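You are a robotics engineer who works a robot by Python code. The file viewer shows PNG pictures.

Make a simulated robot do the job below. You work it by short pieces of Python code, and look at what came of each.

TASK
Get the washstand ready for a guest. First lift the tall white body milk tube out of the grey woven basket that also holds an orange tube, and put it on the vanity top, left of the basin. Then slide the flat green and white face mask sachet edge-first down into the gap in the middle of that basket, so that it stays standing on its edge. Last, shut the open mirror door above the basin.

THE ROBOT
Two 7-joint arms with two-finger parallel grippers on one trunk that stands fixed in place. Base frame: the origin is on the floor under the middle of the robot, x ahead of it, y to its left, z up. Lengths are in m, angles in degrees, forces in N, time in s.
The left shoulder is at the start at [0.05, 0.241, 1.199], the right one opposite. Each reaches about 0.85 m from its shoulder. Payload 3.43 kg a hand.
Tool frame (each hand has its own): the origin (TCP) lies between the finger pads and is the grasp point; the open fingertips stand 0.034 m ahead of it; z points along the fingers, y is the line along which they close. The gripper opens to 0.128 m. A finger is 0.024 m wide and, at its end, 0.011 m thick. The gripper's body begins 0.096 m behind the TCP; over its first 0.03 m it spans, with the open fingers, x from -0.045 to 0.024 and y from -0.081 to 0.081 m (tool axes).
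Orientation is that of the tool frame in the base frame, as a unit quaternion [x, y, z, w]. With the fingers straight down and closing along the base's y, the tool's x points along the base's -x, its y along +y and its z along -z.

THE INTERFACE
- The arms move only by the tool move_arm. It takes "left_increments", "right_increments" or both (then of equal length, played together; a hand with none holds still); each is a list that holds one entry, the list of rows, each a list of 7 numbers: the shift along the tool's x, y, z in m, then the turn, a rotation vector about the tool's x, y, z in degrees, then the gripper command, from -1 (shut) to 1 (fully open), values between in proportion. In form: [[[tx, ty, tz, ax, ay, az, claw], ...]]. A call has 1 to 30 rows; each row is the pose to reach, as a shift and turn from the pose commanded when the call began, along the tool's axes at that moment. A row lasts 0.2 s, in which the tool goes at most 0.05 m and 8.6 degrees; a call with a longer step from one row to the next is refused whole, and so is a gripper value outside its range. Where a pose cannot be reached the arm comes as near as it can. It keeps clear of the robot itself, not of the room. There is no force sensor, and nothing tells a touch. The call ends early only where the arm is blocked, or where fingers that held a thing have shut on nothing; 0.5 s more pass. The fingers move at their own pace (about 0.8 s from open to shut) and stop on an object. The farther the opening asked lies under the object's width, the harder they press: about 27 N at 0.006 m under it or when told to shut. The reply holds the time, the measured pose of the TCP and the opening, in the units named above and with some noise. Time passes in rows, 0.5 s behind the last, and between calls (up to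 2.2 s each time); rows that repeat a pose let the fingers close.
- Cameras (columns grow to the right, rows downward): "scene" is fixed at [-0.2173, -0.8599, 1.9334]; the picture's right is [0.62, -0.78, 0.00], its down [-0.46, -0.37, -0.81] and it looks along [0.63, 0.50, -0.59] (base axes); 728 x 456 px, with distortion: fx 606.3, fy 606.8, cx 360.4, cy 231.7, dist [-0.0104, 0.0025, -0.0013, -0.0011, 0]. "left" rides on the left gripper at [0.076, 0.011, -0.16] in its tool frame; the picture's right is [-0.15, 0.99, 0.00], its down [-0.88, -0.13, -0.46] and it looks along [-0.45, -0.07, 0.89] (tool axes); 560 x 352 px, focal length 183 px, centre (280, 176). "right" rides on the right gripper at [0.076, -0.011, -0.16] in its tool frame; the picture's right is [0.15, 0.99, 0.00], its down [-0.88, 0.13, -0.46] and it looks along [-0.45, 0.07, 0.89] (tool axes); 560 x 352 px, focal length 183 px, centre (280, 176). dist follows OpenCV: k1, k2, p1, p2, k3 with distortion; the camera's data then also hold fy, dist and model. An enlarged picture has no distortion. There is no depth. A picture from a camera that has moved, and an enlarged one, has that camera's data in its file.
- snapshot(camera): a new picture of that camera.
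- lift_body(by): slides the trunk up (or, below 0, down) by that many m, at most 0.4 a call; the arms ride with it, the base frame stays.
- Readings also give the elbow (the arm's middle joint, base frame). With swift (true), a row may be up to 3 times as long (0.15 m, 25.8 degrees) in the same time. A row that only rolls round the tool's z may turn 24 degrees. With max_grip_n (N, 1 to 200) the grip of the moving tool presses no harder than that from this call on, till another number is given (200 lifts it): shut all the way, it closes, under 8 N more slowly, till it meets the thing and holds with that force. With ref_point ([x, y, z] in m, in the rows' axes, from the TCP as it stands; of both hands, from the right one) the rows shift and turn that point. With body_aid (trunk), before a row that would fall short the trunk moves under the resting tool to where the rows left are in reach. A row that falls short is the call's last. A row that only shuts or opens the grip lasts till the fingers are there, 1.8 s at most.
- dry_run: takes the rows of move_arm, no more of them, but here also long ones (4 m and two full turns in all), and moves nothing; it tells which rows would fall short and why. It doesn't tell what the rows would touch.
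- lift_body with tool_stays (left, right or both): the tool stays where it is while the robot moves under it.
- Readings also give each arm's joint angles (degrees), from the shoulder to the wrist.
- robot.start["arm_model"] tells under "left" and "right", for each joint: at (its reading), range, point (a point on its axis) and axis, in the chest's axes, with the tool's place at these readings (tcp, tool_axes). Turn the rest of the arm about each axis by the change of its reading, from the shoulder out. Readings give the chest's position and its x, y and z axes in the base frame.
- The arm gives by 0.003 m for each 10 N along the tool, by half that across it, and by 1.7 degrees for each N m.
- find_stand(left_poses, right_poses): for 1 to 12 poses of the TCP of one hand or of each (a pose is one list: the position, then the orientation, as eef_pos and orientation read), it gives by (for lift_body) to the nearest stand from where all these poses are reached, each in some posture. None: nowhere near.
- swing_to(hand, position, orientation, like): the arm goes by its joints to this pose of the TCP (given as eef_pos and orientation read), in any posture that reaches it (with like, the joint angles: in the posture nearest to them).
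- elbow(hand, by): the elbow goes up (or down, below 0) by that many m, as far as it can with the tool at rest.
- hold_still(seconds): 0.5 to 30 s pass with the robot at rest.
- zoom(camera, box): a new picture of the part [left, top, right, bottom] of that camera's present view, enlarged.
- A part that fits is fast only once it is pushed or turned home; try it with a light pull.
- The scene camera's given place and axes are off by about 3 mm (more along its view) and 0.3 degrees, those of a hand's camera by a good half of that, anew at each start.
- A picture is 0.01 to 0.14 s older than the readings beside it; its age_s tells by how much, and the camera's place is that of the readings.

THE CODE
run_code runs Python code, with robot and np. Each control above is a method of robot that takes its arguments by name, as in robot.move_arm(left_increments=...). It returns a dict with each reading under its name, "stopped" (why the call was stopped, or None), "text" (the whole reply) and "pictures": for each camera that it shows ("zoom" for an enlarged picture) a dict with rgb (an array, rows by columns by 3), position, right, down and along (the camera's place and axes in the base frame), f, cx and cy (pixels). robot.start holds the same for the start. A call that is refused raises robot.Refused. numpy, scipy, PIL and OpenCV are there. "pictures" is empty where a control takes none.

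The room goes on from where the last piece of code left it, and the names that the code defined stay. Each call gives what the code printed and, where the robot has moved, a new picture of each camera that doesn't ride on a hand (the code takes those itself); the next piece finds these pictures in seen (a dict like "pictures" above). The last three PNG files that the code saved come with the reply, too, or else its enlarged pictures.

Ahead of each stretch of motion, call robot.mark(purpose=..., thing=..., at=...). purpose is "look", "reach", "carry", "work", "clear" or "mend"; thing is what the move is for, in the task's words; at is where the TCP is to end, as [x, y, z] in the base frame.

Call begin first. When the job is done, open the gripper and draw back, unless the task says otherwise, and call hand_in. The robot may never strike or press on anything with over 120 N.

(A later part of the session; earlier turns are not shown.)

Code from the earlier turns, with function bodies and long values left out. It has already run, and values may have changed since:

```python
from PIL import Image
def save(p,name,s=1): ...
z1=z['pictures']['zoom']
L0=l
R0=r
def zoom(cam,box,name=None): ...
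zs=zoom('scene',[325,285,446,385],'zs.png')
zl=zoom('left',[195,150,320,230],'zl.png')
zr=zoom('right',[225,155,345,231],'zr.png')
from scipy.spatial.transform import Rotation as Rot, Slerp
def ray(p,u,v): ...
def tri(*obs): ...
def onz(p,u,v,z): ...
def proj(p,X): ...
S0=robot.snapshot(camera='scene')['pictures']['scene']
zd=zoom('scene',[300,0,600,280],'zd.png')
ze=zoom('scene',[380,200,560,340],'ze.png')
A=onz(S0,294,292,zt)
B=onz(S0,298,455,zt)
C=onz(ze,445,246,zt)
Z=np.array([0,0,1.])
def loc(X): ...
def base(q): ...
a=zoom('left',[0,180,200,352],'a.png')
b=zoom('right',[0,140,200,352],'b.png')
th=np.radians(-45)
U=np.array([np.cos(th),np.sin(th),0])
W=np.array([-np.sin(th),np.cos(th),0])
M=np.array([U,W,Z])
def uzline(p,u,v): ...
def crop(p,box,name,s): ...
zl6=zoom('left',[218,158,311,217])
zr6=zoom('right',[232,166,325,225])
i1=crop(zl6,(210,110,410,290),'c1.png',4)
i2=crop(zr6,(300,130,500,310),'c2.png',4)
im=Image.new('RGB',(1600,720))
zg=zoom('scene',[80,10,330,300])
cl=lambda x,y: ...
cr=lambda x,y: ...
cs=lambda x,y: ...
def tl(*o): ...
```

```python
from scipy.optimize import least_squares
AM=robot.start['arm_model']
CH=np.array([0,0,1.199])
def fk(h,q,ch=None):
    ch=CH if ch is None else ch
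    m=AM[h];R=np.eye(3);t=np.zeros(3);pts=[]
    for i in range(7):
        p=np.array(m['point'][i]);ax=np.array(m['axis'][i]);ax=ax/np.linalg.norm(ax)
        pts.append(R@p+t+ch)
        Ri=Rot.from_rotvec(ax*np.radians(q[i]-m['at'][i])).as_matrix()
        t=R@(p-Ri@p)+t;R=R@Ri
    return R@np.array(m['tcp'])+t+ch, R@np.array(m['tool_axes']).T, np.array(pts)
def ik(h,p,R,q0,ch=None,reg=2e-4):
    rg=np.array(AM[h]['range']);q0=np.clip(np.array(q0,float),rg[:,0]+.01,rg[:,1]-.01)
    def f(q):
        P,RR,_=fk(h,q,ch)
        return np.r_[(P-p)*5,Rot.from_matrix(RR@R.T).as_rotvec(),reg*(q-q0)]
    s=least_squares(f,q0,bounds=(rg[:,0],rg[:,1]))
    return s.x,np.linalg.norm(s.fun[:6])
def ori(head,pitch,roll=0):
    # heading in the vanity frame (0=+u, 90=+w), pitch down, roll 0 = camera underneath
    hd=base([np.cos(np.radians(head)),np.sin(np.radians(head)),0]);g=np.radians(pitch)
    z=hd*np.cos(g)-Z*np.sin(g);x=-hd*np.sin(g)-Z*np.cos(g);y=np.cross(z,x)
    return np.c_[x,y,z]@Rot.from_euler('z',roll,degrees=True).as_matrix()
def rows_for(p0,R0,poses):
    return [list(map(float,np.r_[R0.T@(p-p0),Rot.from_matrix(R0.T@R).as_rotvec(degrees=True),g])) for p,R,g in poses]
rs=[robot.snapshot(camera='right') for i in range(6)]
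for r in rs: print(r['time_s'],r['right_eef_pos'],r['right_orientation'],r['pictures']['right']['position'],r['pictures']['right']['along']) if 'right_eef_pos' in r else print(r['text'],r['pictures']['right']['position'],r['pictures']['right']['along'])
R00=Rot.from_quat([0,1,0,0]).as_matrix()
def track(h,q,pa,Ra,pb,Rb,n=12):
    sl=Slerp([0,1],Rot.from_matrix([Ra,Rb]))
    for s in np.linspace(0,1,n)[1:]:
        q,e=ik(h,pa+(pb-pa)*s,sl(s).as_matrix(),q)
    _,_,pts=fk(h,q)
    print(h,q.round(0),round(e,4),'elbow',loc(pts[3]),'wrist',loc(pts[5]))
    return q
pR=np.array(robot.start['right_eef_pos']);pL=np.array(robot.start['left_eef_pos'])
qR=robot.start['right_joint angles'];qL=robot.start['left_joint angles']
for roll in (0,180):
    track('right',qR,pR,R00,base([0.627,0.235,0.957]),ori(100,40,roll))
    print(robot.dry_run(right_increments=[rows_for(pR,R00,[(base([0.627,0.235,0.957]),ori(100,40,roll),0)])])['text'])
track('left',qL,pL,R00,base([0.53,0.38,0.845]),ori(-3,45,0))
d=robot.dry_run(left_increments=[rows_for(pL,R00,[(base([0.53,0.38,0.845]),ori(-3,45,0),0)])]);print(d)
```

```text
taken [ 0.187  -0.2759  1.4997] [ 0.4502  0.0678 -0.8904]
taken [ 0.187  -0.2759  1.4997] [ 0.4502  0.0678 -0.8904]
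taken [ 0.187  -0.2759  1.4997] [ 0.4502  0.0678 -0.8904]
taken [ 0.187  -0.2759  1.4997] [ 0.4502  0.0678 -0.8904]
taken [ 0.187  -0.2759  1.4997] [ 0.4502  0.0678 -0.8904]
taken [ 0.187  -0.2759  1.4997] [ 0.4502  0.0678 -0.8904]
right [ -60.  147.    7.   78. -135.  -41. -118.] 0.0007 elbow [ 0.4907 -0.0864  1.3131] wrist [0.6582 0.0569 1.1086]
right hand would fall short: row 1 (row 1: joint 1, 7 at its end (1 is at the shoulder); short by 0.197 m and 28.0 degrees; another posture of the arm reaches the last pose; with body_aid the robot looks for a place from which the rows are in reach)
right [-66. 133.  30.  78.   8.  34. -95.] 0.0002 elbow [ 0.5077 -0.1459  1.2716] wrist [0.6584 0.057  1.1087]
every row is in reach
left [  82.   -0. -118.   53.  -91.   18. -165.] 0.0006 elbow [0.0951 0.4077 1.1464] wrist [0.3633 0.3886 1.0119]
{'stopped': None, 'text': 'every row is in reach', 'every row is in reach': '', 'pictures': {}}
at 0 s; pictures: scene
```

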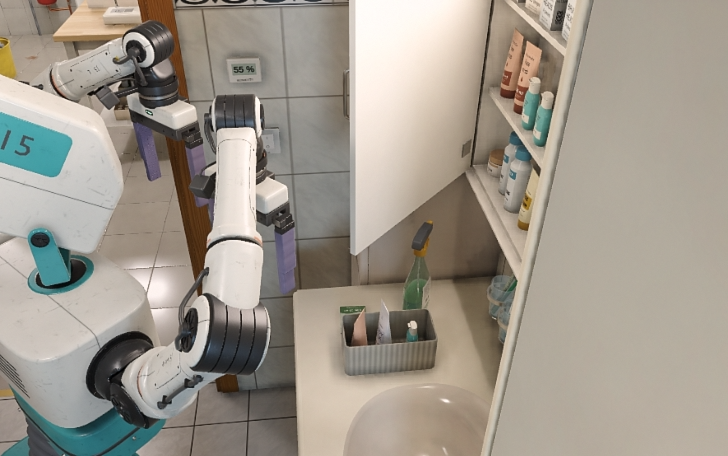

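```python
from scipy.special import comb
CMD={'right':[np.array([0.2614,-0.2653,1.340]),R00.copy(),1.0],'left':[np.array([0.3041,-0.0195,1.375]),R00.copy(),1.0]}
Q={'right':np.array(qR,float),'left':np.array(qL,float)}
claw=lambda o: float(np.clip(o/0.064-1,-1,1))
def seg(p0,R0,g0,p1,R1=None,g1=None,via=(),rs=(0,1),gs=(0,1),n=120):
    R1=R0 if R1 is None else R1; g1=g0 if g1 is None else g1
    P=np.array([p0,*via,p1]);k=len(P)-1;sl=Slerp([0,1],Rot.from_matrix([R0,R1]));out=[]
    for s in np.linspace(0,1,n):
        p=sum(comb(k,i)*s**i*(1-s)**(k-i)*P[i] for i in range(k+1))
        a=np.clip((s-rs[0])/(rs[1]-rs[0]),0,1);b=np.clip((s-gs[0])/(gs[1]-gs[0]),0,1)
        if rs!=(0,1): a=0.5*a+0.5*a*a*(3-2*a)
        out.append((p,sl(a).as_matrix(),g0+(g1-g0)*b))
    return out
def timed(path,v=0.04,w=7.5,ramp=3):
    c=[0]
    for a,b in zip(path,path[1:]):
        c.append(c[-1]+max(np.linalg.norm(b[0]-a[0])/v,np.degrees(Rot.from_matrix(a[1].T@b[1]).magnitude())/w,1e-9))
    c=np.array(c);n=1
    while True:
        sp=np.array([min(1,(i+1)/(ramp+.5),(n-i)/(ramp+.5)) for i in range(n)])
        if sp.sum()>=c[-1]: break
        n+=1
    t=np.cumsum(sp)/sp.sum()*c[-1];out=[]
    for x in t:
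        i=min(np.searchsorted(c,x),len(c)-1);i=max(i,1);f=np.clip((x-c[i-1])/(c[i]-c[i-1]),0,1);a,b=path[i-1],path[i]
        out.append((a[0]+(b[0]-a[0])*f,Slerp([0,1],Rot.from_matrix([a[1],b[1]]))(f).as_matrix(),a[2]+(b[2]-a[2])*f))
    return out
def boxpts(x,y,z,d=0.012):
    g=[np.linspace(a,b,max(2,int(abs(b-a)/d)+1)) for a,b in (x,y,z)]
    return np.array(np.meshgrid(*g)).reshape(3,-1).T
def handpts(g):
    o=(g+1)*0.032;P=[]
    for s in (1,-1):
        P+= [boxpts((-.012,.012),(s*o,s*(o+.011)),(0,.034),.006),boxpts((-.013,.013),(s*o,s*(o+.017)),(-.096,0),.008)]
    P+=[boxpts((-.045,.024),(-.081,.081),(-.16,-.096)),boxpts((.04,.1),(-.035,.035),(-.19,-.14)),boxpts((-.05,.05),(-.05,.05),(-.285,-.16),.02)]
    return np.vstack(P)
def dbox(P,c,h,yaw=0):
    Rz=Rot.from_euler('z',yaw,degrees=True).as_matrix();q=np.abs((P-np.array(c))@Rz)-np.array(h)
    return np.linalg.norm(np.maximum(q,0),axis=1)+np.minimum(q.max(1),0)
OB=dict(door=([0.702,0.347,1.53],[0.218,0.008,0.35],44.5),cab=([0.92,0.0,1.53],[0.07,0.52,0.365],0),top=([0.70,0.06,0.41],[0.29,0.45,0.40],0),
 bR=([0.634,0.196,0.857],[0.107,0.002,0.047],1),bL=([0.634,0.305,0.857],[0.107,0.002,0.047],1),bF=([0.526,0.249,0.857],[0.002,0.055,0.047],1),bB=([0.743,0.252,0.857],[0.002,0.055,0.047],1),
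 orange=([0.568,0.252,0.88],[0.008,0.027,0.07],-28),pump=([0.692,0.248,0.862],[0.015,0.015,0.052],0),spray=([0.735,0.40,0.94],[0.04,0.04,0.13],0),panel=([0.78,0.53,1.0],[0.23,0.015,1.0],0),rcab=([0.75,-0.55,1.0],[0.25,0.17,1.0],0))
def check(h,poses,q=None,verbose=True):
    q=Q[h] if q is None else q;best={}
    for i,(p,R,g) in enumerate(poses):
        P=(handpts(g)@R.T+p)@M.T
        q,e=ik(h,p,R,q);pts=fk(h,q)[2]
        arm=np.array([pts[3]+(pts[5]-pts[3])*s for s in np.linspace(0,1,10)])@M.T
        for k,o in OB.items():
            d=min(dbox(P,*o).min(),dbox(arm,*o).min()-0.06)
            if d<best.get(k,(9,))[0]: best[k]=(round(float(d),3),i)
    if verbose: print(h,len(poses),'rows',{k:v for k,v in best.items() if v[0]<0.09},'q',q.round(0),round(e,4))
    return q
def dry(h,poses): return robot.dry_run(**{h+'_increments':[rows_for(CMD[h][0],CMD[h][1],poses)]})['text']
LAST={}
def report(r,hs):
    global CH
    LAST['r']=r
    CH=np.array([0,0,r['chest position'][2]])
    print('t',r['time_s'],'stopped',r['stopped'],'chest',r['chest position'])
    for h in ('left','right'): Q[h]=np.array(r[h+'_joint angles'],float)
    for h in hs:
        Rm=Rot.from_quat(r[h+'_orientation']).as_matrix()
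        print(h,'at',loc(r[h+'_eef_pos']),'cmd',loc(CMD[h][0]),'dR',Rot.from_matrix(CMD[h][1].T@Rm).as_rotvec(degrees=True).round(2),'open',r[h+'_opening'],'q',Q[h],'elbow',loc(r[h+'_elbow']))
def go(left=None,right=None,**kw):
    a={};d={h:v for h,v in (('left',left),('right',right)) if v is not None}
    n=max(len(v) for v in d.values())
    for h,v in d.items():
        v=list(v)+[v[-1]]*(n-len(v));a[h+'_increments']=[rows_for(CMD[h][0],CMD[h][1],v)]
    r=robot.move_arm(**a,**kw)
    for h,v in d.items(): CMD[h]=list(v[-1])
    report(r,d)
    if r['stopped'] or 'short' in r['text']: print(r['text'])
    return r
Rg=ori(100,40,180);pg=base([0.627,0.235,0.957]);ppre=pg-0.085*Rg[:,2]
P1=timed(seg(*CMD['right'],ppre,Rg,claw(0.04),via=[ppre-0.14*Rg[:,2]+base([-0.06,0,0])],gs=(0.2,0.8)))
check('right',P1);print(dry('right',P1))
Rp=ori(90,40,180)
seq=[P1[len(P1)//3],P1[2*len(P1)//3],P1[-1],(pg,Rg,0),(pg+0.12*Z,Rg,0),(base([0.55,0.16,1.08]),Rg,0),(base([0.47,0.22,1.05]),Rp,0),(base([0.47,0.22,0.955]),Rp,0),(base([0.47,0.12,1.03]),Rp,0),
 (base([0.42,0.2,1.12]),ori(100,40,180),0),(base([0.55,0.13,1.06]),Rp,0),(base([0.64,0.22,1.04]),Rp,0),(base([0.64,0.22,0.92]),Rp,0),(base([0.64,0.12,1.0]),Rp,0)]
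print(dry('right',seq))
```

```text
right 20 rows {'door': (0.061, 9), 'bR': (0.077, 19), 'orange': (0.066, 19), 'pump': (0.078, 19), 'rcab': (0.074, 7)} q [-53. 121.  27.  83.  -8.  41. -84.] 0.0
every row is in reach
every row is in reach
at 0 s; pictures: scene
```

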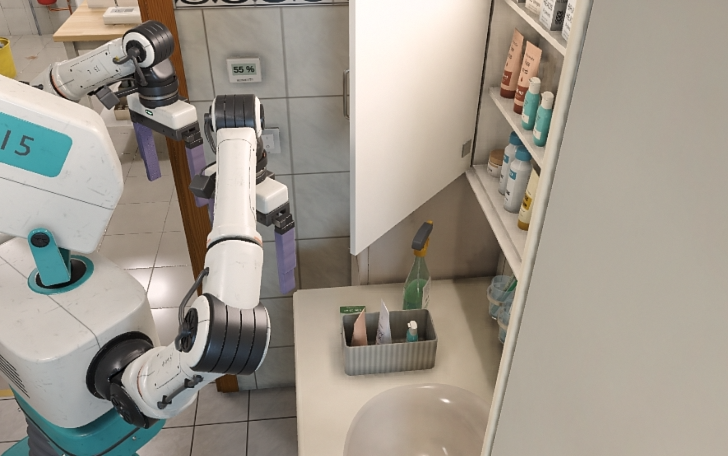

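```python
print(tl((R0,140,48),(L0,83,89)))
for q in [(581,0),(530,245),(482,452)]:
    o,d=ray(S0,*q);o=M@o;d=M@d
    print([(o+d*(w-o[1])/d[1]).round(3) for w in (-0.39,-0.3)])
for P,q in ((R0,(0,12)),(R0,(140,48)),(L0,(0,92)),(L0,(83,89))):
    o,d=ray(P,*q);o=M@o;d=M@d
    print([(o+d*(w-o[1])/d[1]).round(3) for w in (-0.39,-0.3)])
print('tap',tl((R0,166,141),(L0,128,165)))
q=Q['right']
for p,R,g in P1:
    q,e=ik('right',p,R,q);pts=fk('right',q)[2];print(loc(p),loc(pts[3]),loc(pts[5]),q.round(0))
zoom('right',[0,0,200,126],'a.png');zoom('left',[0,10,200,136],'b.png');
```

```text
(array([ 0.6263, -0.4147,  0.7828]), [0.0066, 0.0066])
[array([ 0.635, -0.39 ,  1.828]), array([ 0.679, -0.3  ,  1.803])]
[array([ 0.634, -0.39 ,  1.637]), array([ 0.678, -0.3  ,  1.565])]
[array([ 0.629, -0.39 ,  1.356]), array([ 0.671, -0.3  ,  1.216])]
[array([ 0.61, -0.39,  1.14]), array([ 0.533, -0.3  ,  1.239])]
[array([ 0.613, -0.39 ,  0.827]), array([ 0.535, -0.3  ,  1.012])]
[array([ 0.599, -0.39 ,  1.034]), array([ 0.528, -0.3  ,  1.117])]
[array([ 0.598, -0.39 ,  0.819]), array([ 0.527, -0.3  ,  0.937])]
tap (array([ 0.7575, -0.1531,  0.8711]), [0.0001, 0.0001])
[ 0.3797 -0.0005  1.3322] [ 0.3622 -0.2688  1.4318] [ 0.3836 -0.0018  1.5682] [  -1.  136.   48.   98.  -30.  113. -135.]
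[0.3941 0.004  1.3169] [ 0.3711 -0.2701  1.4247] [ 0.4056 -0.0002  1.5526] [  -2.  134.   45.   99.  -32.  111. -133.]
[0.4148 0.011  1.2945] [ 0.3835 -0.2712  1.4144] [0.4374 0.0014 1.5293] [  -4.  132.   42.   99.  -33.  108. -130.]
[0.4379 0.0193 1.2694] [ 0.3966 -0.2713  1.4029] [0.4725 0.0021 1.5022] [  -6.  130.   38.   99.  -35.  104. -127.]
[0.4598 0.0279 1.2451] [ 0.4082 -0.2702  1.3921] [0.5053 0.0019 1.4752] [  -9.  128.   35.   98.  -36.  100. -124.]
[0.4805 0.0368 1.2219] [ 0.4187 -0.2682  1.382 ] [0.5356 0.0007 1.4485] [ -12.  126.   33.   97.  -37.   97. -122.]
[0.5    0.0459 1.1996] [ 0.4283 -0.2652  1.3726] [ 0.5633 -0.0012  1.422 ] [ -15.  125.   30.   95.  -36.   93. -119.]
[0.5182 0.0552 1.1784] [ 0.437  -0.2614  1.3636] [ 0.5883 -0.0036  1.3959] [ -19.  124.   29.   93.  -36.   89. -116.]
[0.5353 0.0648 1.1581] [ 0.4451 -0.2571  1.3551] [ 0.6103 -0.0063  1.3702] [ -22.  123.   27.   91.  -35.   85. -114.]
[0.5511 0.0747 1.1387] [ 0.4526 -0.2525  1.3468] [ 0.6293 -0.0092  1.345 ] [ -26.  122.   26.   88.  -33.   81. -111.]
[0.5658 0.0847 1.1204] [ 0.4595 -0.2477  1.3386] [ 0.6453 -0.012   1.3204] [ -30.  122.   26.   86.  -31.   77. -109.]
[0.5792 0.0951 1.103 ] [ 0.4658 -0.2429  1.3305] [ 0.6582 -0.0144  1.2966] [ -33.  121.   26.   85.  -28.   73. -106.]
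[0.5915 0.1057 1.0866] [ 0.4715 -0.2384  1.3226] [ 0.6681 -0.0163  1.2735] [ -37.  121.   25.   83.  -25.   69. -103.]
[0.6025 0.1165 1.0712] [ 0.4765 -0.2341  1.315 ] [ 0.675  -0.0175  1.2514] [ -40.  121.   26.   82.  -22.   65. -100.]
[0.6124 0.1276 1.0567] [ 0.4808 -0.2302  1.3078] [ 0.6789 -0.0177  1.2304] [-43. 121.  26.  81. -19.  60. -97.]
[0.621  0.1389 1.0433] [ 0.4846 -0.2265  1.3012] [ 0.68   -0.0168  1.2105] [-46. 121.  26.  81. -16.  56. -94.]
[0.6284 0.1505 1.0308] [ 0.4879 -0.223   1.2952] [ 0.6784 -0.0145  1.1919] [-49. 121.  26.  82. -13.  50. -90.]
[0.6338 0.1606 1.0208] [ 0.4903 -0.2198  1.2906] [ 0.675  -0.0114  1.1771] [-51. 121.  27.  82. -11.  46. -87.]
[0.6369 0.1674 1.0146] [ 0.4919 -0.2176  1.2879] [ 0.6717 -0.0087  1.1678] [-52. 121.  27.  83.  -9.  43. -85.]
[0.6383 0.1709 1.0116] [ 0.4926 -0.2165  1.2866] [ 0.6697 -0.0072  1.1633] [-53. 121.  27.  83.  -8.  41. -84.]
at 0 s; pictures: a.png, b.png
```

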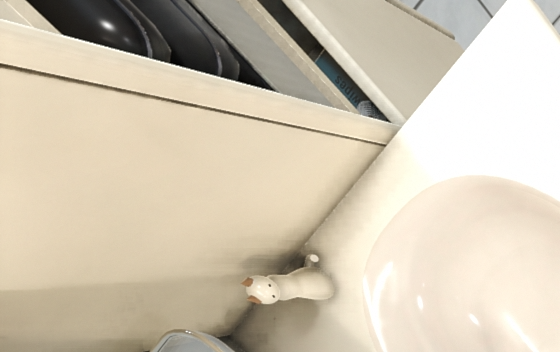

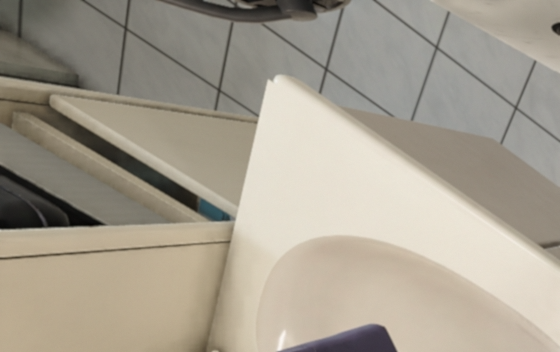

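```python
OB['rcab']=([0.8,-0.6,1.0],[0.2,0.21,1.0],0)
robot.mark(purpose='reach',thing='tall white body milk tube',at=[float(x) for x in pg])
r=go(right=P1)
R1=robot.snapshot(camera='right')['pictures']['right'];save(R1,'r1.png',2)
def zoom_at(cam,X,wd,name=None,s=2):
    p=robot.snapshot(camera=cam)['pictures'][cam];c=proj(p,X);H,Wd=p['rgb'].shape[:2];ht=wd*H/Wd
    l=int(np.clip(c[0]-wd/2,0,Wd-wd));t=int(np.clip(c[1]-ht/2,0,H-ht))
    z=zoom(cam,[l,t,l+int(wd),t+int(ht)])
    if name: save(z,name,s)
    return z
R1z=zoom_at('right',base([0.63,0.27,0.9]),230,'r1z.png')
L1z=zoom_at('left',base([0.63,0.23,0.95]),120,'l1z.png')
```

```text
t 4.4 stopped None chest [-0.0002, 0.0011, 1.1987]
right at [0.6397 0.1692 1.0109] cmd [0.6383 0.1709 1.0116] dR [ 0.08 -0.31  0.16] open 0.0392 q [-53.2 121.1  27.5  83.   -8.7  41.3 -83.8] elbow [ 0.492  -0.2165  1.2861]
at 4 s; pictures: scene, r1.png, r1z.png, l1z.png
```

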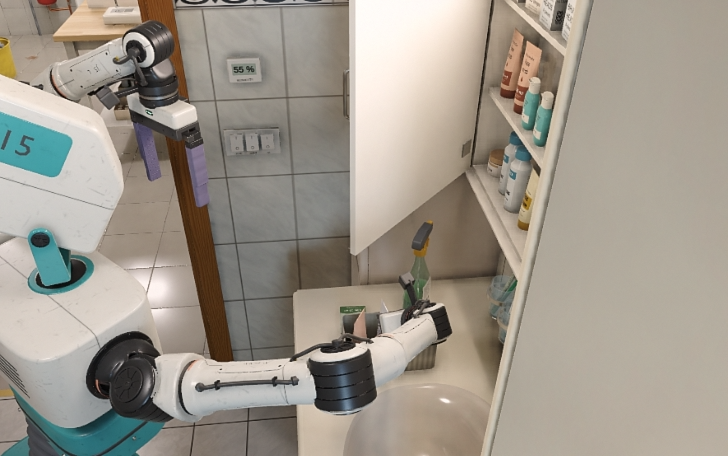

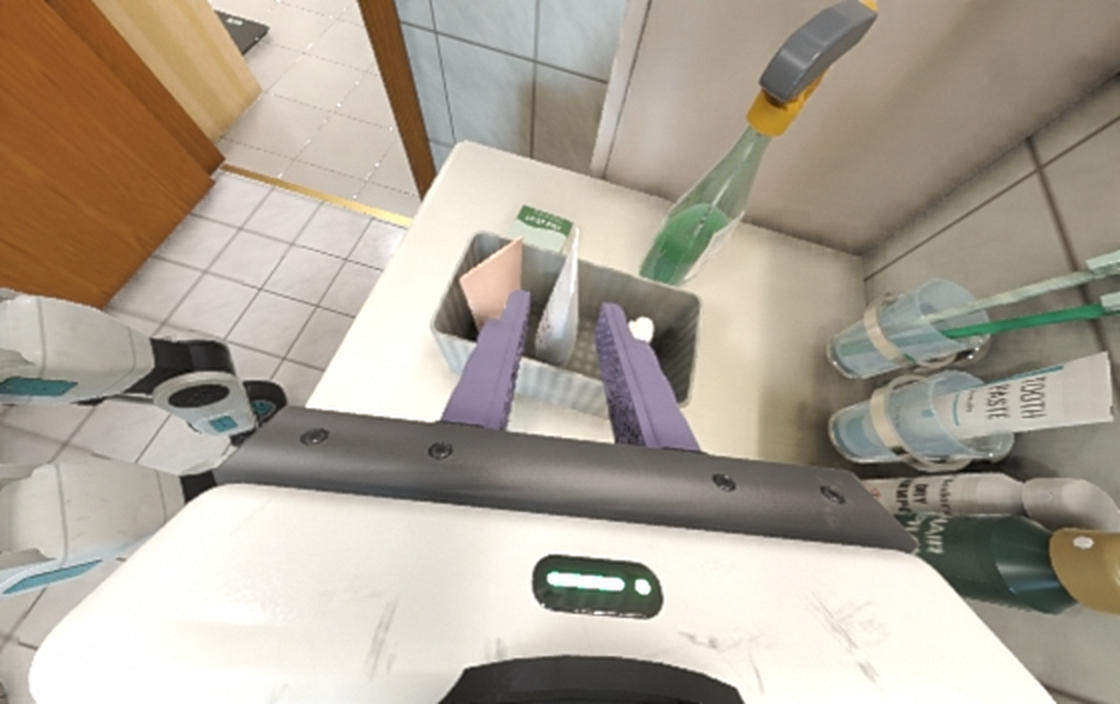

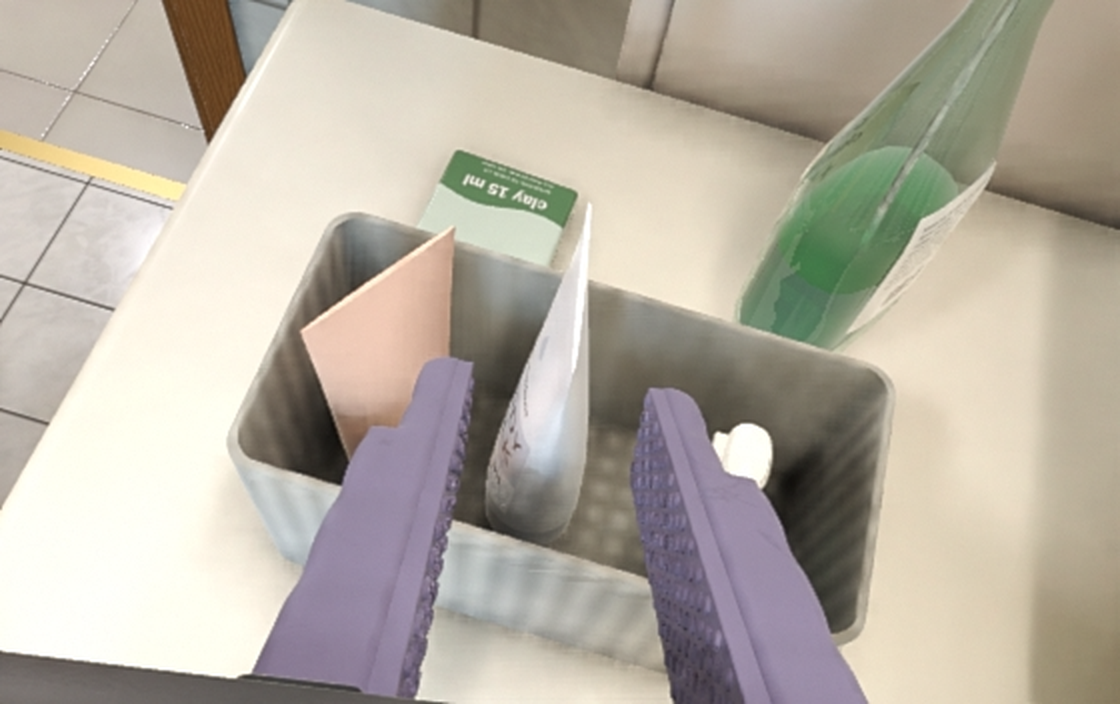

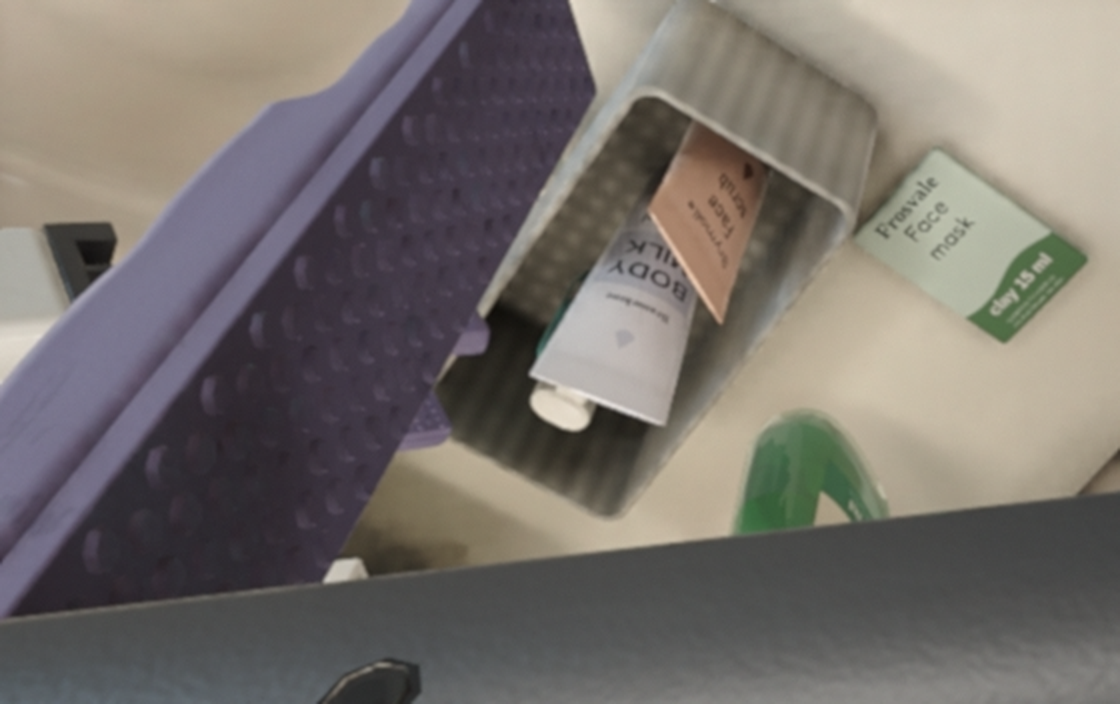

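```python
h2=lambda p,x,y:(p,x/2,y/2)
print('wL',tl(h2(R1z,590,204),h2(zl6,210,625)))
print('wR',tl(h2(R1z,575,372),h2(zl6,39,559),h2(zr6,331,533)),tl(h2(R1z,575,372),h2(zl6,39,559)))
print('oL',tl(h2(R1z,454,227),h2(zl6,283,494),h2(zr6,570,518)))
print('oR',tl(h2(R1z,301,331),h2(zl6,189,351)))
print('s1',tl(h2(R1z,457,148),cl(668,384),cr(1414,484)))
print('s2',tl(h2(R1z,580,190),cl(451,604),cr(1114,634)))
print('pump',tl(h2(R1z,747,450),h2(zl6,80,600),h2(zr6,257,552)))
print('bFR',tl(h2(R1z,236,452),h2(zl6,185,197),h2(zr6,545,195)))
print('bFL',tl(h2(R1z,340,216),h2(zl6,450,360),h2(zr6,735,415)))
for q in [(420,228),(860,359),(893,390),(865,620),(460,531),(640,585),(230,430),(325,230)]: print(q,loc(onz(*h2(R1z,*q),0.902)))
print('spray base',loc(onz(*h2(R1z,790,310),0.81)))
```

```text
wL (array([0.6266, 0.2798, 0.9633]), [0.0017, 0.0017])
wR (array([0.6358, 0.2243, 0.9635]), [0.0019, 0.0028, 0.0025]) (array([0.6366, 0.2232, 0.963 ]), [0.002, 0.002])
oL (array([0.5853, 0.2787, 0.9385]), [0.0016, 0.0026, 0.0022])
oR (array([0.5559, 0.2254, 0.9391]), [0.0014, 0.0014])
s1 (array([0.5379, 0.4368, 0.8002]), [0.0027, 0.0032, 0.0023])
s2 (array([0.6067, 0.4327, 0.8002]), [0.0031, 0.0031, 0.0022])
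pump (array([0.6994, 0.2529, 0.8969]), [0.0035, 0.0037, 0.0011])
bFR (array([0.5358, 0.201 , 0.8931]), [0.0012, 0.0022, 0.0011])
bFL (array([0.5345, 0.3037, 0.8955]), [0.0007, 0.0017, 0.0019])
(420, 228) [0.5665 0.3035 0.902 ]
(860, 359) [0.735  0.3033 0.902 ]
(893, 390) [0.7485 0.2943 0.902 ]
(865, 620) [0.7495 0.205  0.902 ]
(460, 531) [0.6162 0.1946 0.902 ]
(640, 585) [0.6761 0.1945 0.902 ]
(230, 430) [0.535  0.2053 0.902 ]
(325, 230) [0.5349 0.2907 0.902 ]
spray base [0.7285 0.391  0.81  ]
at 4 s; pictures: none, as the robot has not moved
```

```python
PTS={}
def add(n,cam,pose,ob): PTS.setdefault(n,[]).append((cam,pose,*ob))
def addm(n,**k):
    for pose,ob in k.items(): add(n,{'S':'scene','L':'left','R':'right'}[pose[0]],pose,ob)
addm('wL',S=(zs,346,60),L0=h2(zl6,210,625),R1=h2(R1z,590,204))
addm('wR',S=(zs,380,134),L0=h2(zl6,39,559),R0=h2(zr6,331,533),R1=h2(R1z,575,372))
addm('oL',S=cs(695,165),L0=h2(zl6,283,494),R0=h2(zr6,570,518),R1=h2(R1z,454,227))
addm('oR',S=cs(461,541),L0=h2(zl6,189,351),R1=h2(R1z,301,331))
addm('s1',S=cs(133,131),L0=cl(668,384),R0=cr(1414,484),R1=h2(R1z,457,148))
addm('s2',S=cs(710,117),L0=cl(451,604),R0=cr(1114,634),R1=h2(R1z,580,190))
addm('s3',L0=cl(277,100),R0=cr(1163,135))
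addm('g1',S=cs(139,281),L0=cl(574,318),R0=cr(1354,400),R1=h2(R1z,440,181))
addm('g2',S=cs(722,270),L0=cl(352,537),R0=cr(1050,546),R1=h2(R1z,564,229))
addm('vc',S=(z1,41,104),L0=h2(zl6,1109,319),R0=(zr,523,244))
def bundle(verbose=True):
    cams=['scene','left','right'];poses=sorted({o[1] for v in PTS.values() for o in v if o[0]!='scene'});names=list(PTS)
    X0=np.array([tri(*[o[2:] for o in PTS[n]])[0] for n in names])
    obs=[(i,cams.index(o[0]),poses.index(o[1]) if o[0]!='scene' else -1,np.c_[o[2]['right'],o[2]['down'],o[2]['along']],*ray(*o[2:]),max(0.8/o[2]['f'],0.0005)) for i,n in enumerate(names) for o in PTS[n]]
    sc=np.array([[.002,.002,.004,.0035,.0035,.0035],[.0012]*3+[.002]*3,[.0012]*3+[.002]*3]);sp=np.array([.0007]*3+[.0015]*3)
    def unpack(x): return x[:18].reshape(3,6)*sc,x[18:18+6*len(poses)].reshape(-1,6)*sp,X0+0.003*x[18+6*len(poses):].reshape(-1,3)
    def f(x):
        c,p,X=unpack(x);res=[x[:18+6*len(poses)]]
        for i,ci,pi,Rc,o,d,s in obs:
            e=c[ci]+(p[pi] if pi>=0 else 0);oo=o+Rc@e[:3];dd=d+np.cross(Rc@e[3:],d);v=X[i]-oo;v/=np.linalg.norm(v)
            res.append(np.cross(v,dd)/s)
        return np.concatenate(res)
    s=least_squares(f,np.zeros(18+6*len(poses)+3*len(names)));c,p,X=unpack(s.x)
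    C=np.linalg.inv(s.jac.T@s.jac);sd=0.003*np.sqrt(np.diag(C))[18+6*len(poses):].reshape(-1,3)
    if verbose:
        print('chi2',2*s.cost,'dof',2*len(obs)-3*len(names));print(c);print(dict(zip(poses,p.round(4))))
        for n,x,e in zip(names,X,sd): print(n,loc(x),e)
    return dict(zip(cams,c)),dict(zip(poses,p)),dict(zip(names,X))
BC,BP,BX=bundle()
def cor(p,cam,pose=None):
    e=BC[cam]+(BP[pose] if pose in BP else 0);Rc=np.c_[p['right'],p['down'],p['along']];R2=Rc@Rot.from_rotvec(e[3:]).as_matrix()
    q=dict(p);q['position']=np.array(p['position'])+Rc@e[:3];q['right'],q['down'],q['along']=R2.T;return q
Rm=Rot.from_quat(r['right_orientation']).as_matrix()
print(Rm.T@(R1['position']-np.array(r['right_eef_pos'])),Rm.T@R1['along'],Rm.T@R1['right'])
pf,Rf,_=fk('right',Q['right']);print(loc(pf),Rf.T@(R1['position']-pf),Rf.T@R1['along'],Rf.T@R1['right'])
```

```text
chi2 15.644464218240168 dof 40
[[ 0.0004  0.0006 -0.0003 -0.0041  0.0022 -0.0015]
 [ 0.0001  0.0007  0.0001 -0.0016  0.0004 -0.    ]
 [-0.0009 -0.0008 -0.     -0.0012 -0.0019  0.0005]]
{'L0': array([ 0.    ,  0.0002,  0.    , -0.0009,  0.0002, -0.    ]), 'R0': array([-0.0001, -0.0001, -0.0001, -0.0002, -0.0002,  0.0005]), 'R1': array([-0.0002, -0.0001,  0.0001, -0.0004, -0.0008, -0.0003])}
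wL [0.6258 0.2801 0.9654] [0.0017 0.0011 0.0021]
wR [0.6356 0.2236 0.9658] [0.0016 0.001  0.0022]
oL [0.5855 0.2779 0.9408] [0.0015 0.0011 0.0021]
oR [0.5555 0.2256 0.9418] [0.0012 0.0011 0.002 ]
s1 [0.5381 0.4351 0.8033] [0.0021 0.0017 0.0029]
s2 [0.6068 0.4314 0.8025] [0.0023 0.0016 0.003 ]
s3 [0.5311 0.3371 0.8048] [0.0022 0.0014 0.0036]
g1 [0.5368 0.4113 0.8028] [0.002  0.0016 0.0029]
g2 [0.6053 0.406  0.8016] [0.0022 0.0015 0.003 ]
vc [0.4257 0.5238 0.7948] [0.0025 0.0023 0.0037]
[ 0.0745 -0.0115 -0.1574] [-0.4506  0.0669  0.8902] [ 0.1461  0.9892 -0.0004]
[0.6389 0.1699 1.0105] [ 0.0746 -0.0109 -0.1582] [-0.4528  0.0674  0.889 ] [ 0.1457  0.9893 -0.0007]
at 4 s; pictures: none, as the robot has not moved
```

```python
for k in ('bR','bL','bF','bB','orange','pump','spray','top'):
    c=OB[k][0];c[0]+=0.006;c[1]+=0.002;c[2]-=0.008 if k!='top' else 0.013
hd=base([np.cos(np.radians(100)),np.sin(np.radians(100)),0])
tubeC=base([0.6307,0.2519,0])
pg=tubeC-0.008*hd+0.953*Z
P2=timed(seg(*CMD['right'],pg),v=0.022,ramp=2)
check('right',P2)
r=go(right=P2)
R2z=zoom_at('right',base([0.63,0.25,0.93]),200,'r2z.png')
L2z=zoom_at('left',base([0.63,0.25,0.95]),93,'l2z.png')
```

```text
right 6 rows {'door': (0.065, 3), 'bR': (0.056, 5), 'bL': (0.046, 5), 'bF': (0.069, 5), 'orange': (0.003, 5), 'pump': (0.029, 5)} q [ -66.  137.   25.   75.   18.   36. -101.] 0.0002
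t 6.2 stopped None chest [-0.0003, 0.0012, 1.1987]
right at [0.6313 0.2431 0.951 ] cmd [0.6321 0.244  0.953 ] dR [ 0.19 -0.15  0.04] open 0.0392 q [-66.6 136.4  27.   75.1  14.6  35.3 -98.8] elbow [ 0.5077 -0.13    1.2725]
at 6 s; pictures: scene, r2z.png, l2z.png
```

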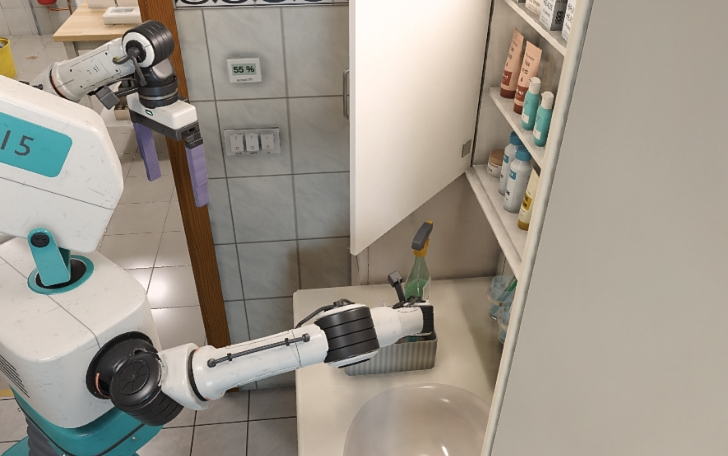

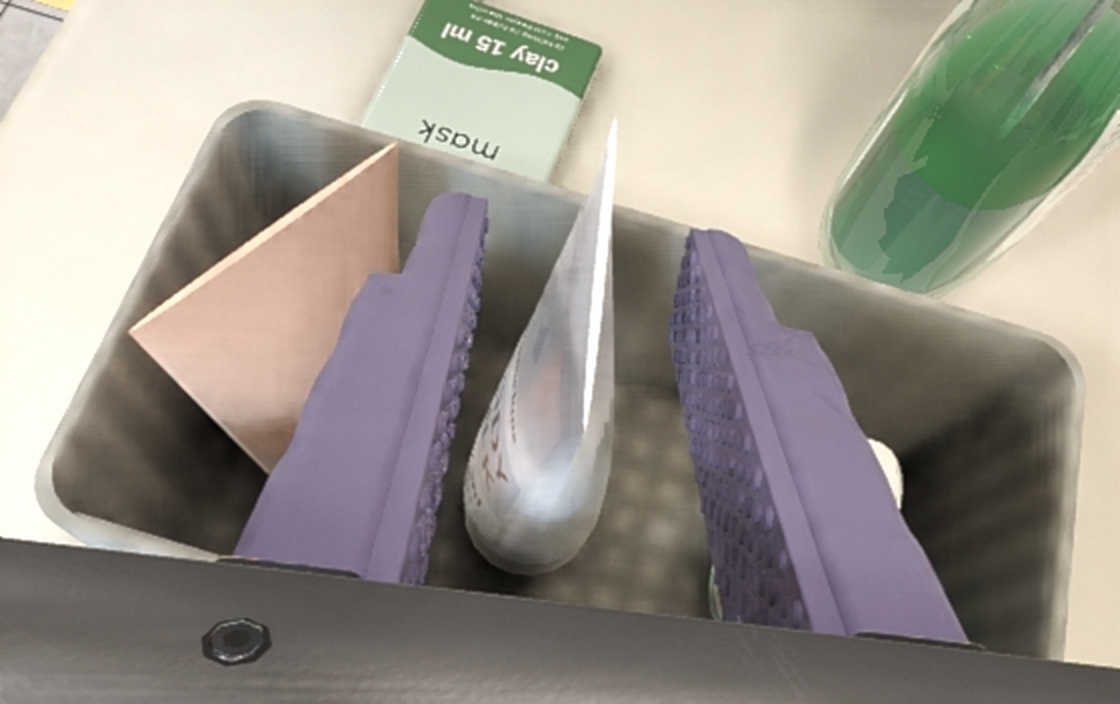

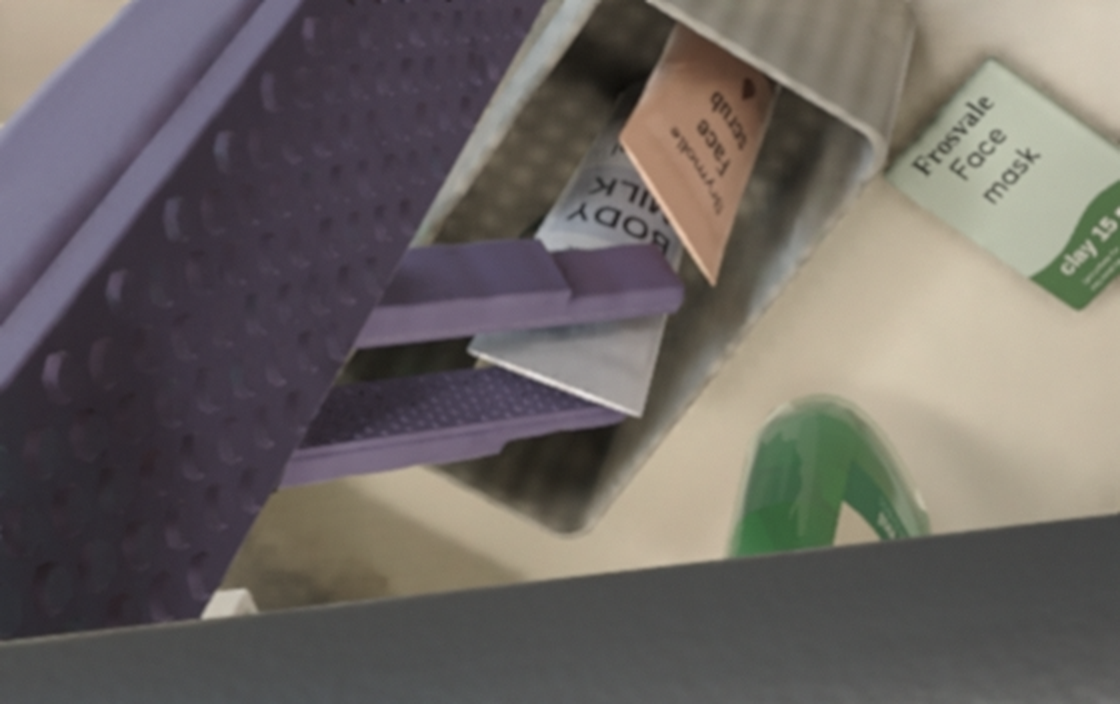

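```python
addm('wL',R2=h2(R2z,615,119));addm('wR',R2=h2(R2z,587,428));addm('oL',R2=h2(R2z,396,143));addm('oR',R2=h2(R2z,129,331));addm('s2',R2=h2(R2z,606,42));addm('g1',R2=h2(R2z,409,33));addm('g2',R2=h2(R2z,583,99))
p,R,g=CMD['right']
r=go(right=[(p,R,-1.0)],max_grip_n=18)
R3z=zoom_at('right',base([0.63,0.25,0.93]),200,'r3z.png')
BC,BP,BX=bundle()
```

```text
t 7.8 stopped None chest [-0.0003, 0.0012, 1.1987]
right at [0.6315 0.243  0.9509] cmd [0.6321 0.244  0.953 ] dR [ 0.19 -0.15  0.04] open 0.0163 q [-66.7 136.3  27.   75.   14.6  35.3 -98.7] elbow [ 0.5077 -0.13    1.2725]
chi2 23.52246765300908 dof 54
[[ 0.0004  0.0009 -0.0002 -0.0035  0.0022 -0.0013]
 [-0.0001  0.0008  0.0001 -0.0021  0.0002  0.0001]
 [-0.0012 -0.001   0.     -0.002  -0.0019  0.0006]]
{'L0': array([-0.    ,  0.0003,  0.    , -0.0012,  0.0001,  0.0001]), 'R0': array([-0.0002, -0.0001, -0.0001, -0.0003, -0.0002,  0.0004]), 'R1': array([ 0.    , -0.0003, -0.0001,  0.0005, -0.0006, -0.0003]), 'R2': array([-0.0003,  0.    ,  0.0003, -0.0013, -0.0002,  0.0002])}
wL [0.6258 0.2794 0.9664] [0.0013 0.001  0.0017]
wR [0.6357 0.2234 0.9667] [0.0012 0.0008 0.0017]
oL [0.5856 0.2775 0.9419] [0.0011 0.001  0.0016]
oR [0.5556 0.2252 0.9429] [0.0009 0.0009 0.0016]
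s1 [0.5383 0.4345 0.8048] [0.0017 0.0014 0.0024]
s2 [0.6068 0.4308 0.8047] [0.0018 0.0013 0.0024]
s3 [0.5312 0.3366 0.8064] [0.0019 0.0012 0.0032]
g1 [0.5369 0.4106 0.8044] [0.0015 0.0013 0.0022]
g2 [0.6053 0.4053 0.8033] [0.0017 0.0013 0.0024]
vc [0.426  0.5228 0.7966] [0.0021 0.0019 0.0032]
at 8 s; pictures: scene, r3z.png
```

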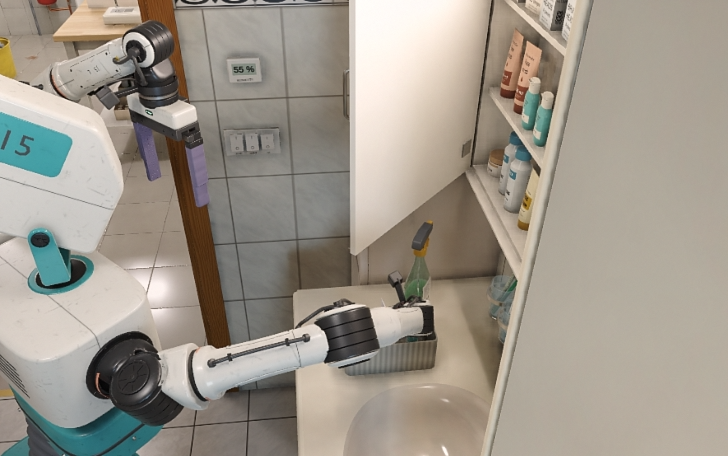

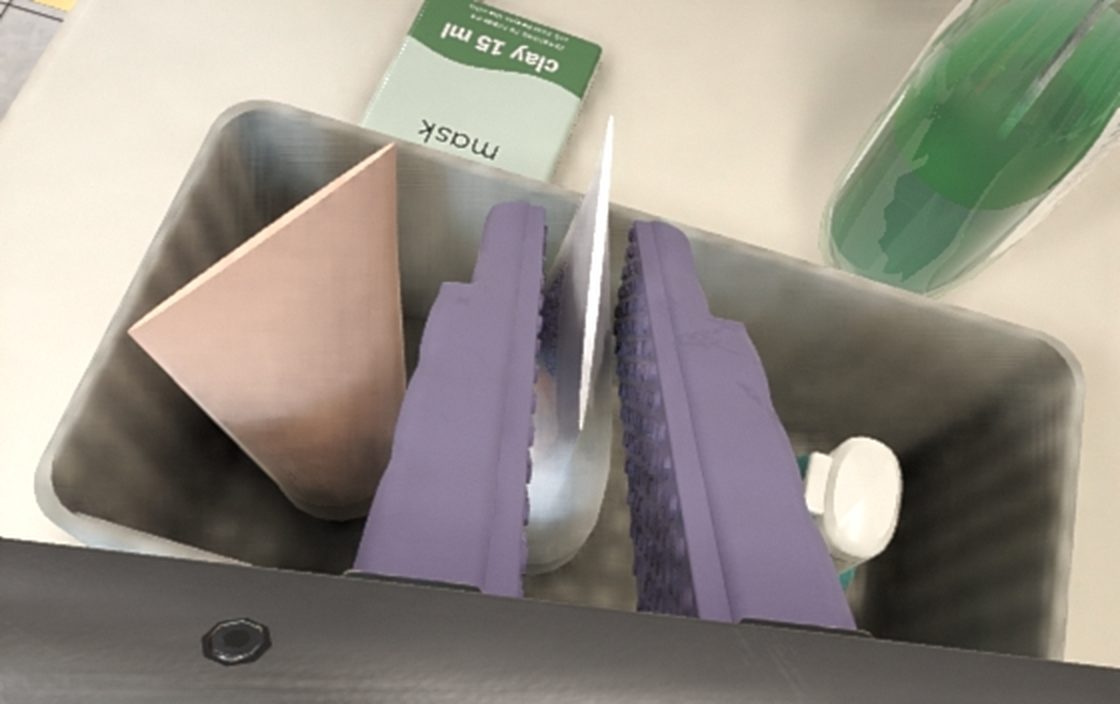

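```python
def check_load(pts_tool,poses):
    best={}
    for i,(p,R,g) in enumerate(poses):
        P=(pts_tool@R.T+p)@M.T
        for k,o in OB.items():
            d=dbox(P,*o).min()
            if d<best.get(k,(9,))[0]: best[k]=(round(float(d),3),i)
    print('load',{k:v for k,v in best.items() if v[0]<0.09})
nr=np.cross(Z,hd)
tp=np.array([tubeC+z*Z+hd*np.cos(a)*(0.018+0.011*(z-0.8)/0.166)+nr*np.sin(a)*0.018*min(1,(0.967-z)/0.1) for z in np.linspace(0.8,0.966,12) for a in np.linspace(0,6.28,12)])
tpt=(tp-pg)@Rg
pset=base([0.482,0.235,0])-0.008*hd+0.949*Z
p,R,g=CMD['right']
pa=p+0.075*Z;pm=base([0.565,0.175,1.095]);pb=pset+0.085*Z
path=seg(p,R,g,pa)+seg(pa,R,g,pm,via=[pa+0.06*Z,pm+base([0.05,0,0])])+seg(pm,R,g,pb,via=[pm-base([0.06,0,0]),pb+0.06*Z])+seg(pb,R,g,pset+0.015*Z)
P3=timed(path,v=0.03)
check('right',P3);check_load(tpt,path[::4]);print(dry('right',P3))
```

```text
right 17 rows {'door': (0.018, 12), 'bR': (0.065, 0), 'bL': (0.053, 0), 'bF': (0.054, 16), 'orange': (0.023, 0), 'pump': (0.05, 0)} q [-53. 129.  24. 113.   6.   8. -93.] 0.0
load {'door': (0.072, 60), 'top': (0.003, 0), 'bR': (0.028, 39), 'bL': (0.029, 0), 'bF': (0.03, 87), 'orange': (0.024, 52), 'pump': (0.034, 0)}
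every row is in reach
at 8 s; pictures: scene
```

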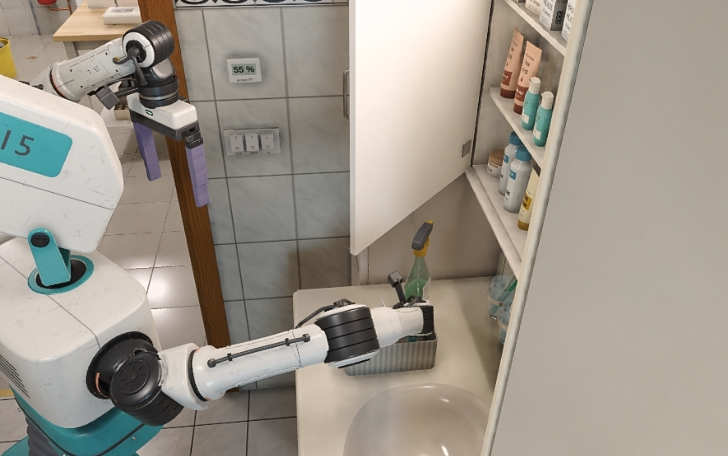

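```python
Sc=cor(S0,'scene');zdc=cor(zd,'scene');ac=cor(a,'left','L0');bc=cor(b,'right','R0')
f3=lambda L:[(z,float(u),float(w)) for z,u,w in L[1:3]]
for t in (uzline(ac,10,92),uzline(ac,10,102),uzline(bc,2,41),uzline(bc,2,57),uzline(zdc,389,279),uzline(Sc,517,277),uzline(zdc,211,412)): print(f3(t))
pm=base([0.56,0.145,1.085]);pb=pset+0.015*Z
path=seg(p,R,g,pa)+seg(pa,R,g,pm,via=[pa+0.065*Z,pm+base([0.06,0,0.005])])+seg(pm,R,g,pb,via=[pm-base([0.085,0,0.005]),base([0.478,0.16,1.02]),pb+0.035*Z])
P3=timed(path,v=0.028)
check('right',P3);check_load(tpt,path[::4]);print(dry('right',P3))
```

```text
[(1.15, 0.8966, -0.241), (1.2, 0.8017, -0.1893)]
[(1.15, 0.9181, -0.2402), (1.2, 0.8204, -0.1886)]
[(1.15, 0.8846, -0.2874), (1.2, 0.8049, -0.2555)]
[(1.15, 0.9105, -0.2788), (1.2, 0.8271, -0.2481)]
[(1.15, 0.8711, 0.5209), (1.2, 0.8445, 0.4389)]
[(1.15, 0.8698, 0.1132), (1.2, 0.8433, 0.0573)]
[(1.15, 0.5592, 0.2196), (1.2, 0.5525, 0.1569)]
right 19 rows {'door': (0.032, 3), 'bR': (0.064, 0), 'bL': (0.053, 0), 'bF': (0.054, 18), 'orange': (0.022, 0), 'pump': (0.049, 0)} q [-53. 129.  24. 113.   6.   8. -92.] 0.0
load {'door': (0.082, 50), 'top': (0.003, 0), 'bR': (0.024, 38), 'bL': (0.029, 0), 'bF': (0.03, 87), 'orange': (0.025, 31), 'pump': (0.034, 0)}
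every row is in reach
at 8 s; pictures: scene
```

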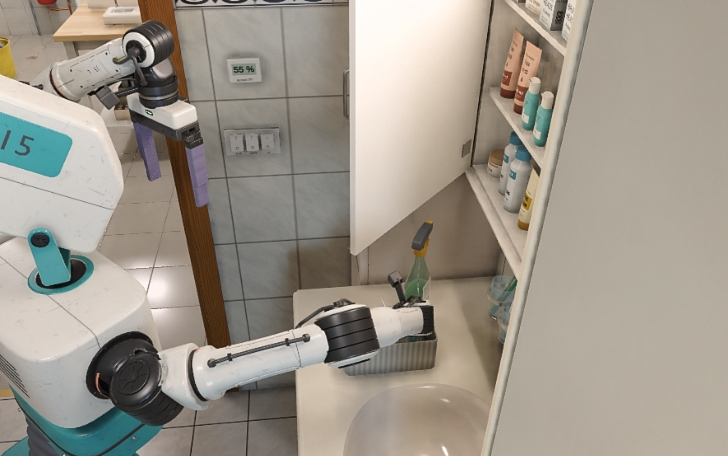

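```python
OB['door']=([0.704,0.338,1.525],[0.218,0.008,0.35],44.5)
pa=p+base([0.003,-0.009,0.075])
path=seg(p,R,g,pa)+seg(pa,R,g,pm,via=[pa+base([0.002,-0.008,0.06]),pm+base([0.07,0,0.005])])+seg(pm,R,g,pb,via=[pm-base([0.085,0,0.005]),base([0.478,0.16,1.02]),pb+0.035*Z])
P3=timed(path,v=0.026)
check('right',P3);check_load(tpt,path[::4])
robot.mark(purpose='carry',thing='tall white body milk tube',at=[float(x) for x in pset])
r=go(right=P3)
R4z=zoom_at('right',base([0.48,0.235,0.94]),200,'r4z.png')
L4z=zoom_at('left',base([0.48,0.235,0.88]),110,'l4z.png')
S4z=zoom_at('scene',base([0.48,0.235,0.88]),160,'s4z.png',1)
```

```text
right 20 rows {'door': (0.029, 17), 'bR': (0.063, 0), 'bL': (0.053, 0), 'bF': (0.054, 19), 'orange': (0.023, 0), 'pump': (0.049, 0)} q [-53. 128.  24. 113.   6.   8. -92.] 0.0
load {'door': (0.076, 57), 'top': (0.003, 0), 'bR': (0.015, 36), 'bL': (0.029, 0), 'bF': (0.03, 87), 'orange': (0.025, 2), 'pump': (0.031, 28)}
t 12.2 stopped None chest [-0.0002, 0.0011, 1.1986]
right at [0.4826 0.2266 0.9623] cmd [0.4834 0.2271 0.964 ] dR [ 0.12 -0.33  0.06] open 0.0162 q [-52.6 128.6  23.8 113.3   4.9   8.  -91.2] elbow [ 0.4943 -0.1845  1.3033]
at 12 s; pictures: scene, r4z.png, l4z.png, s4z.png
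```

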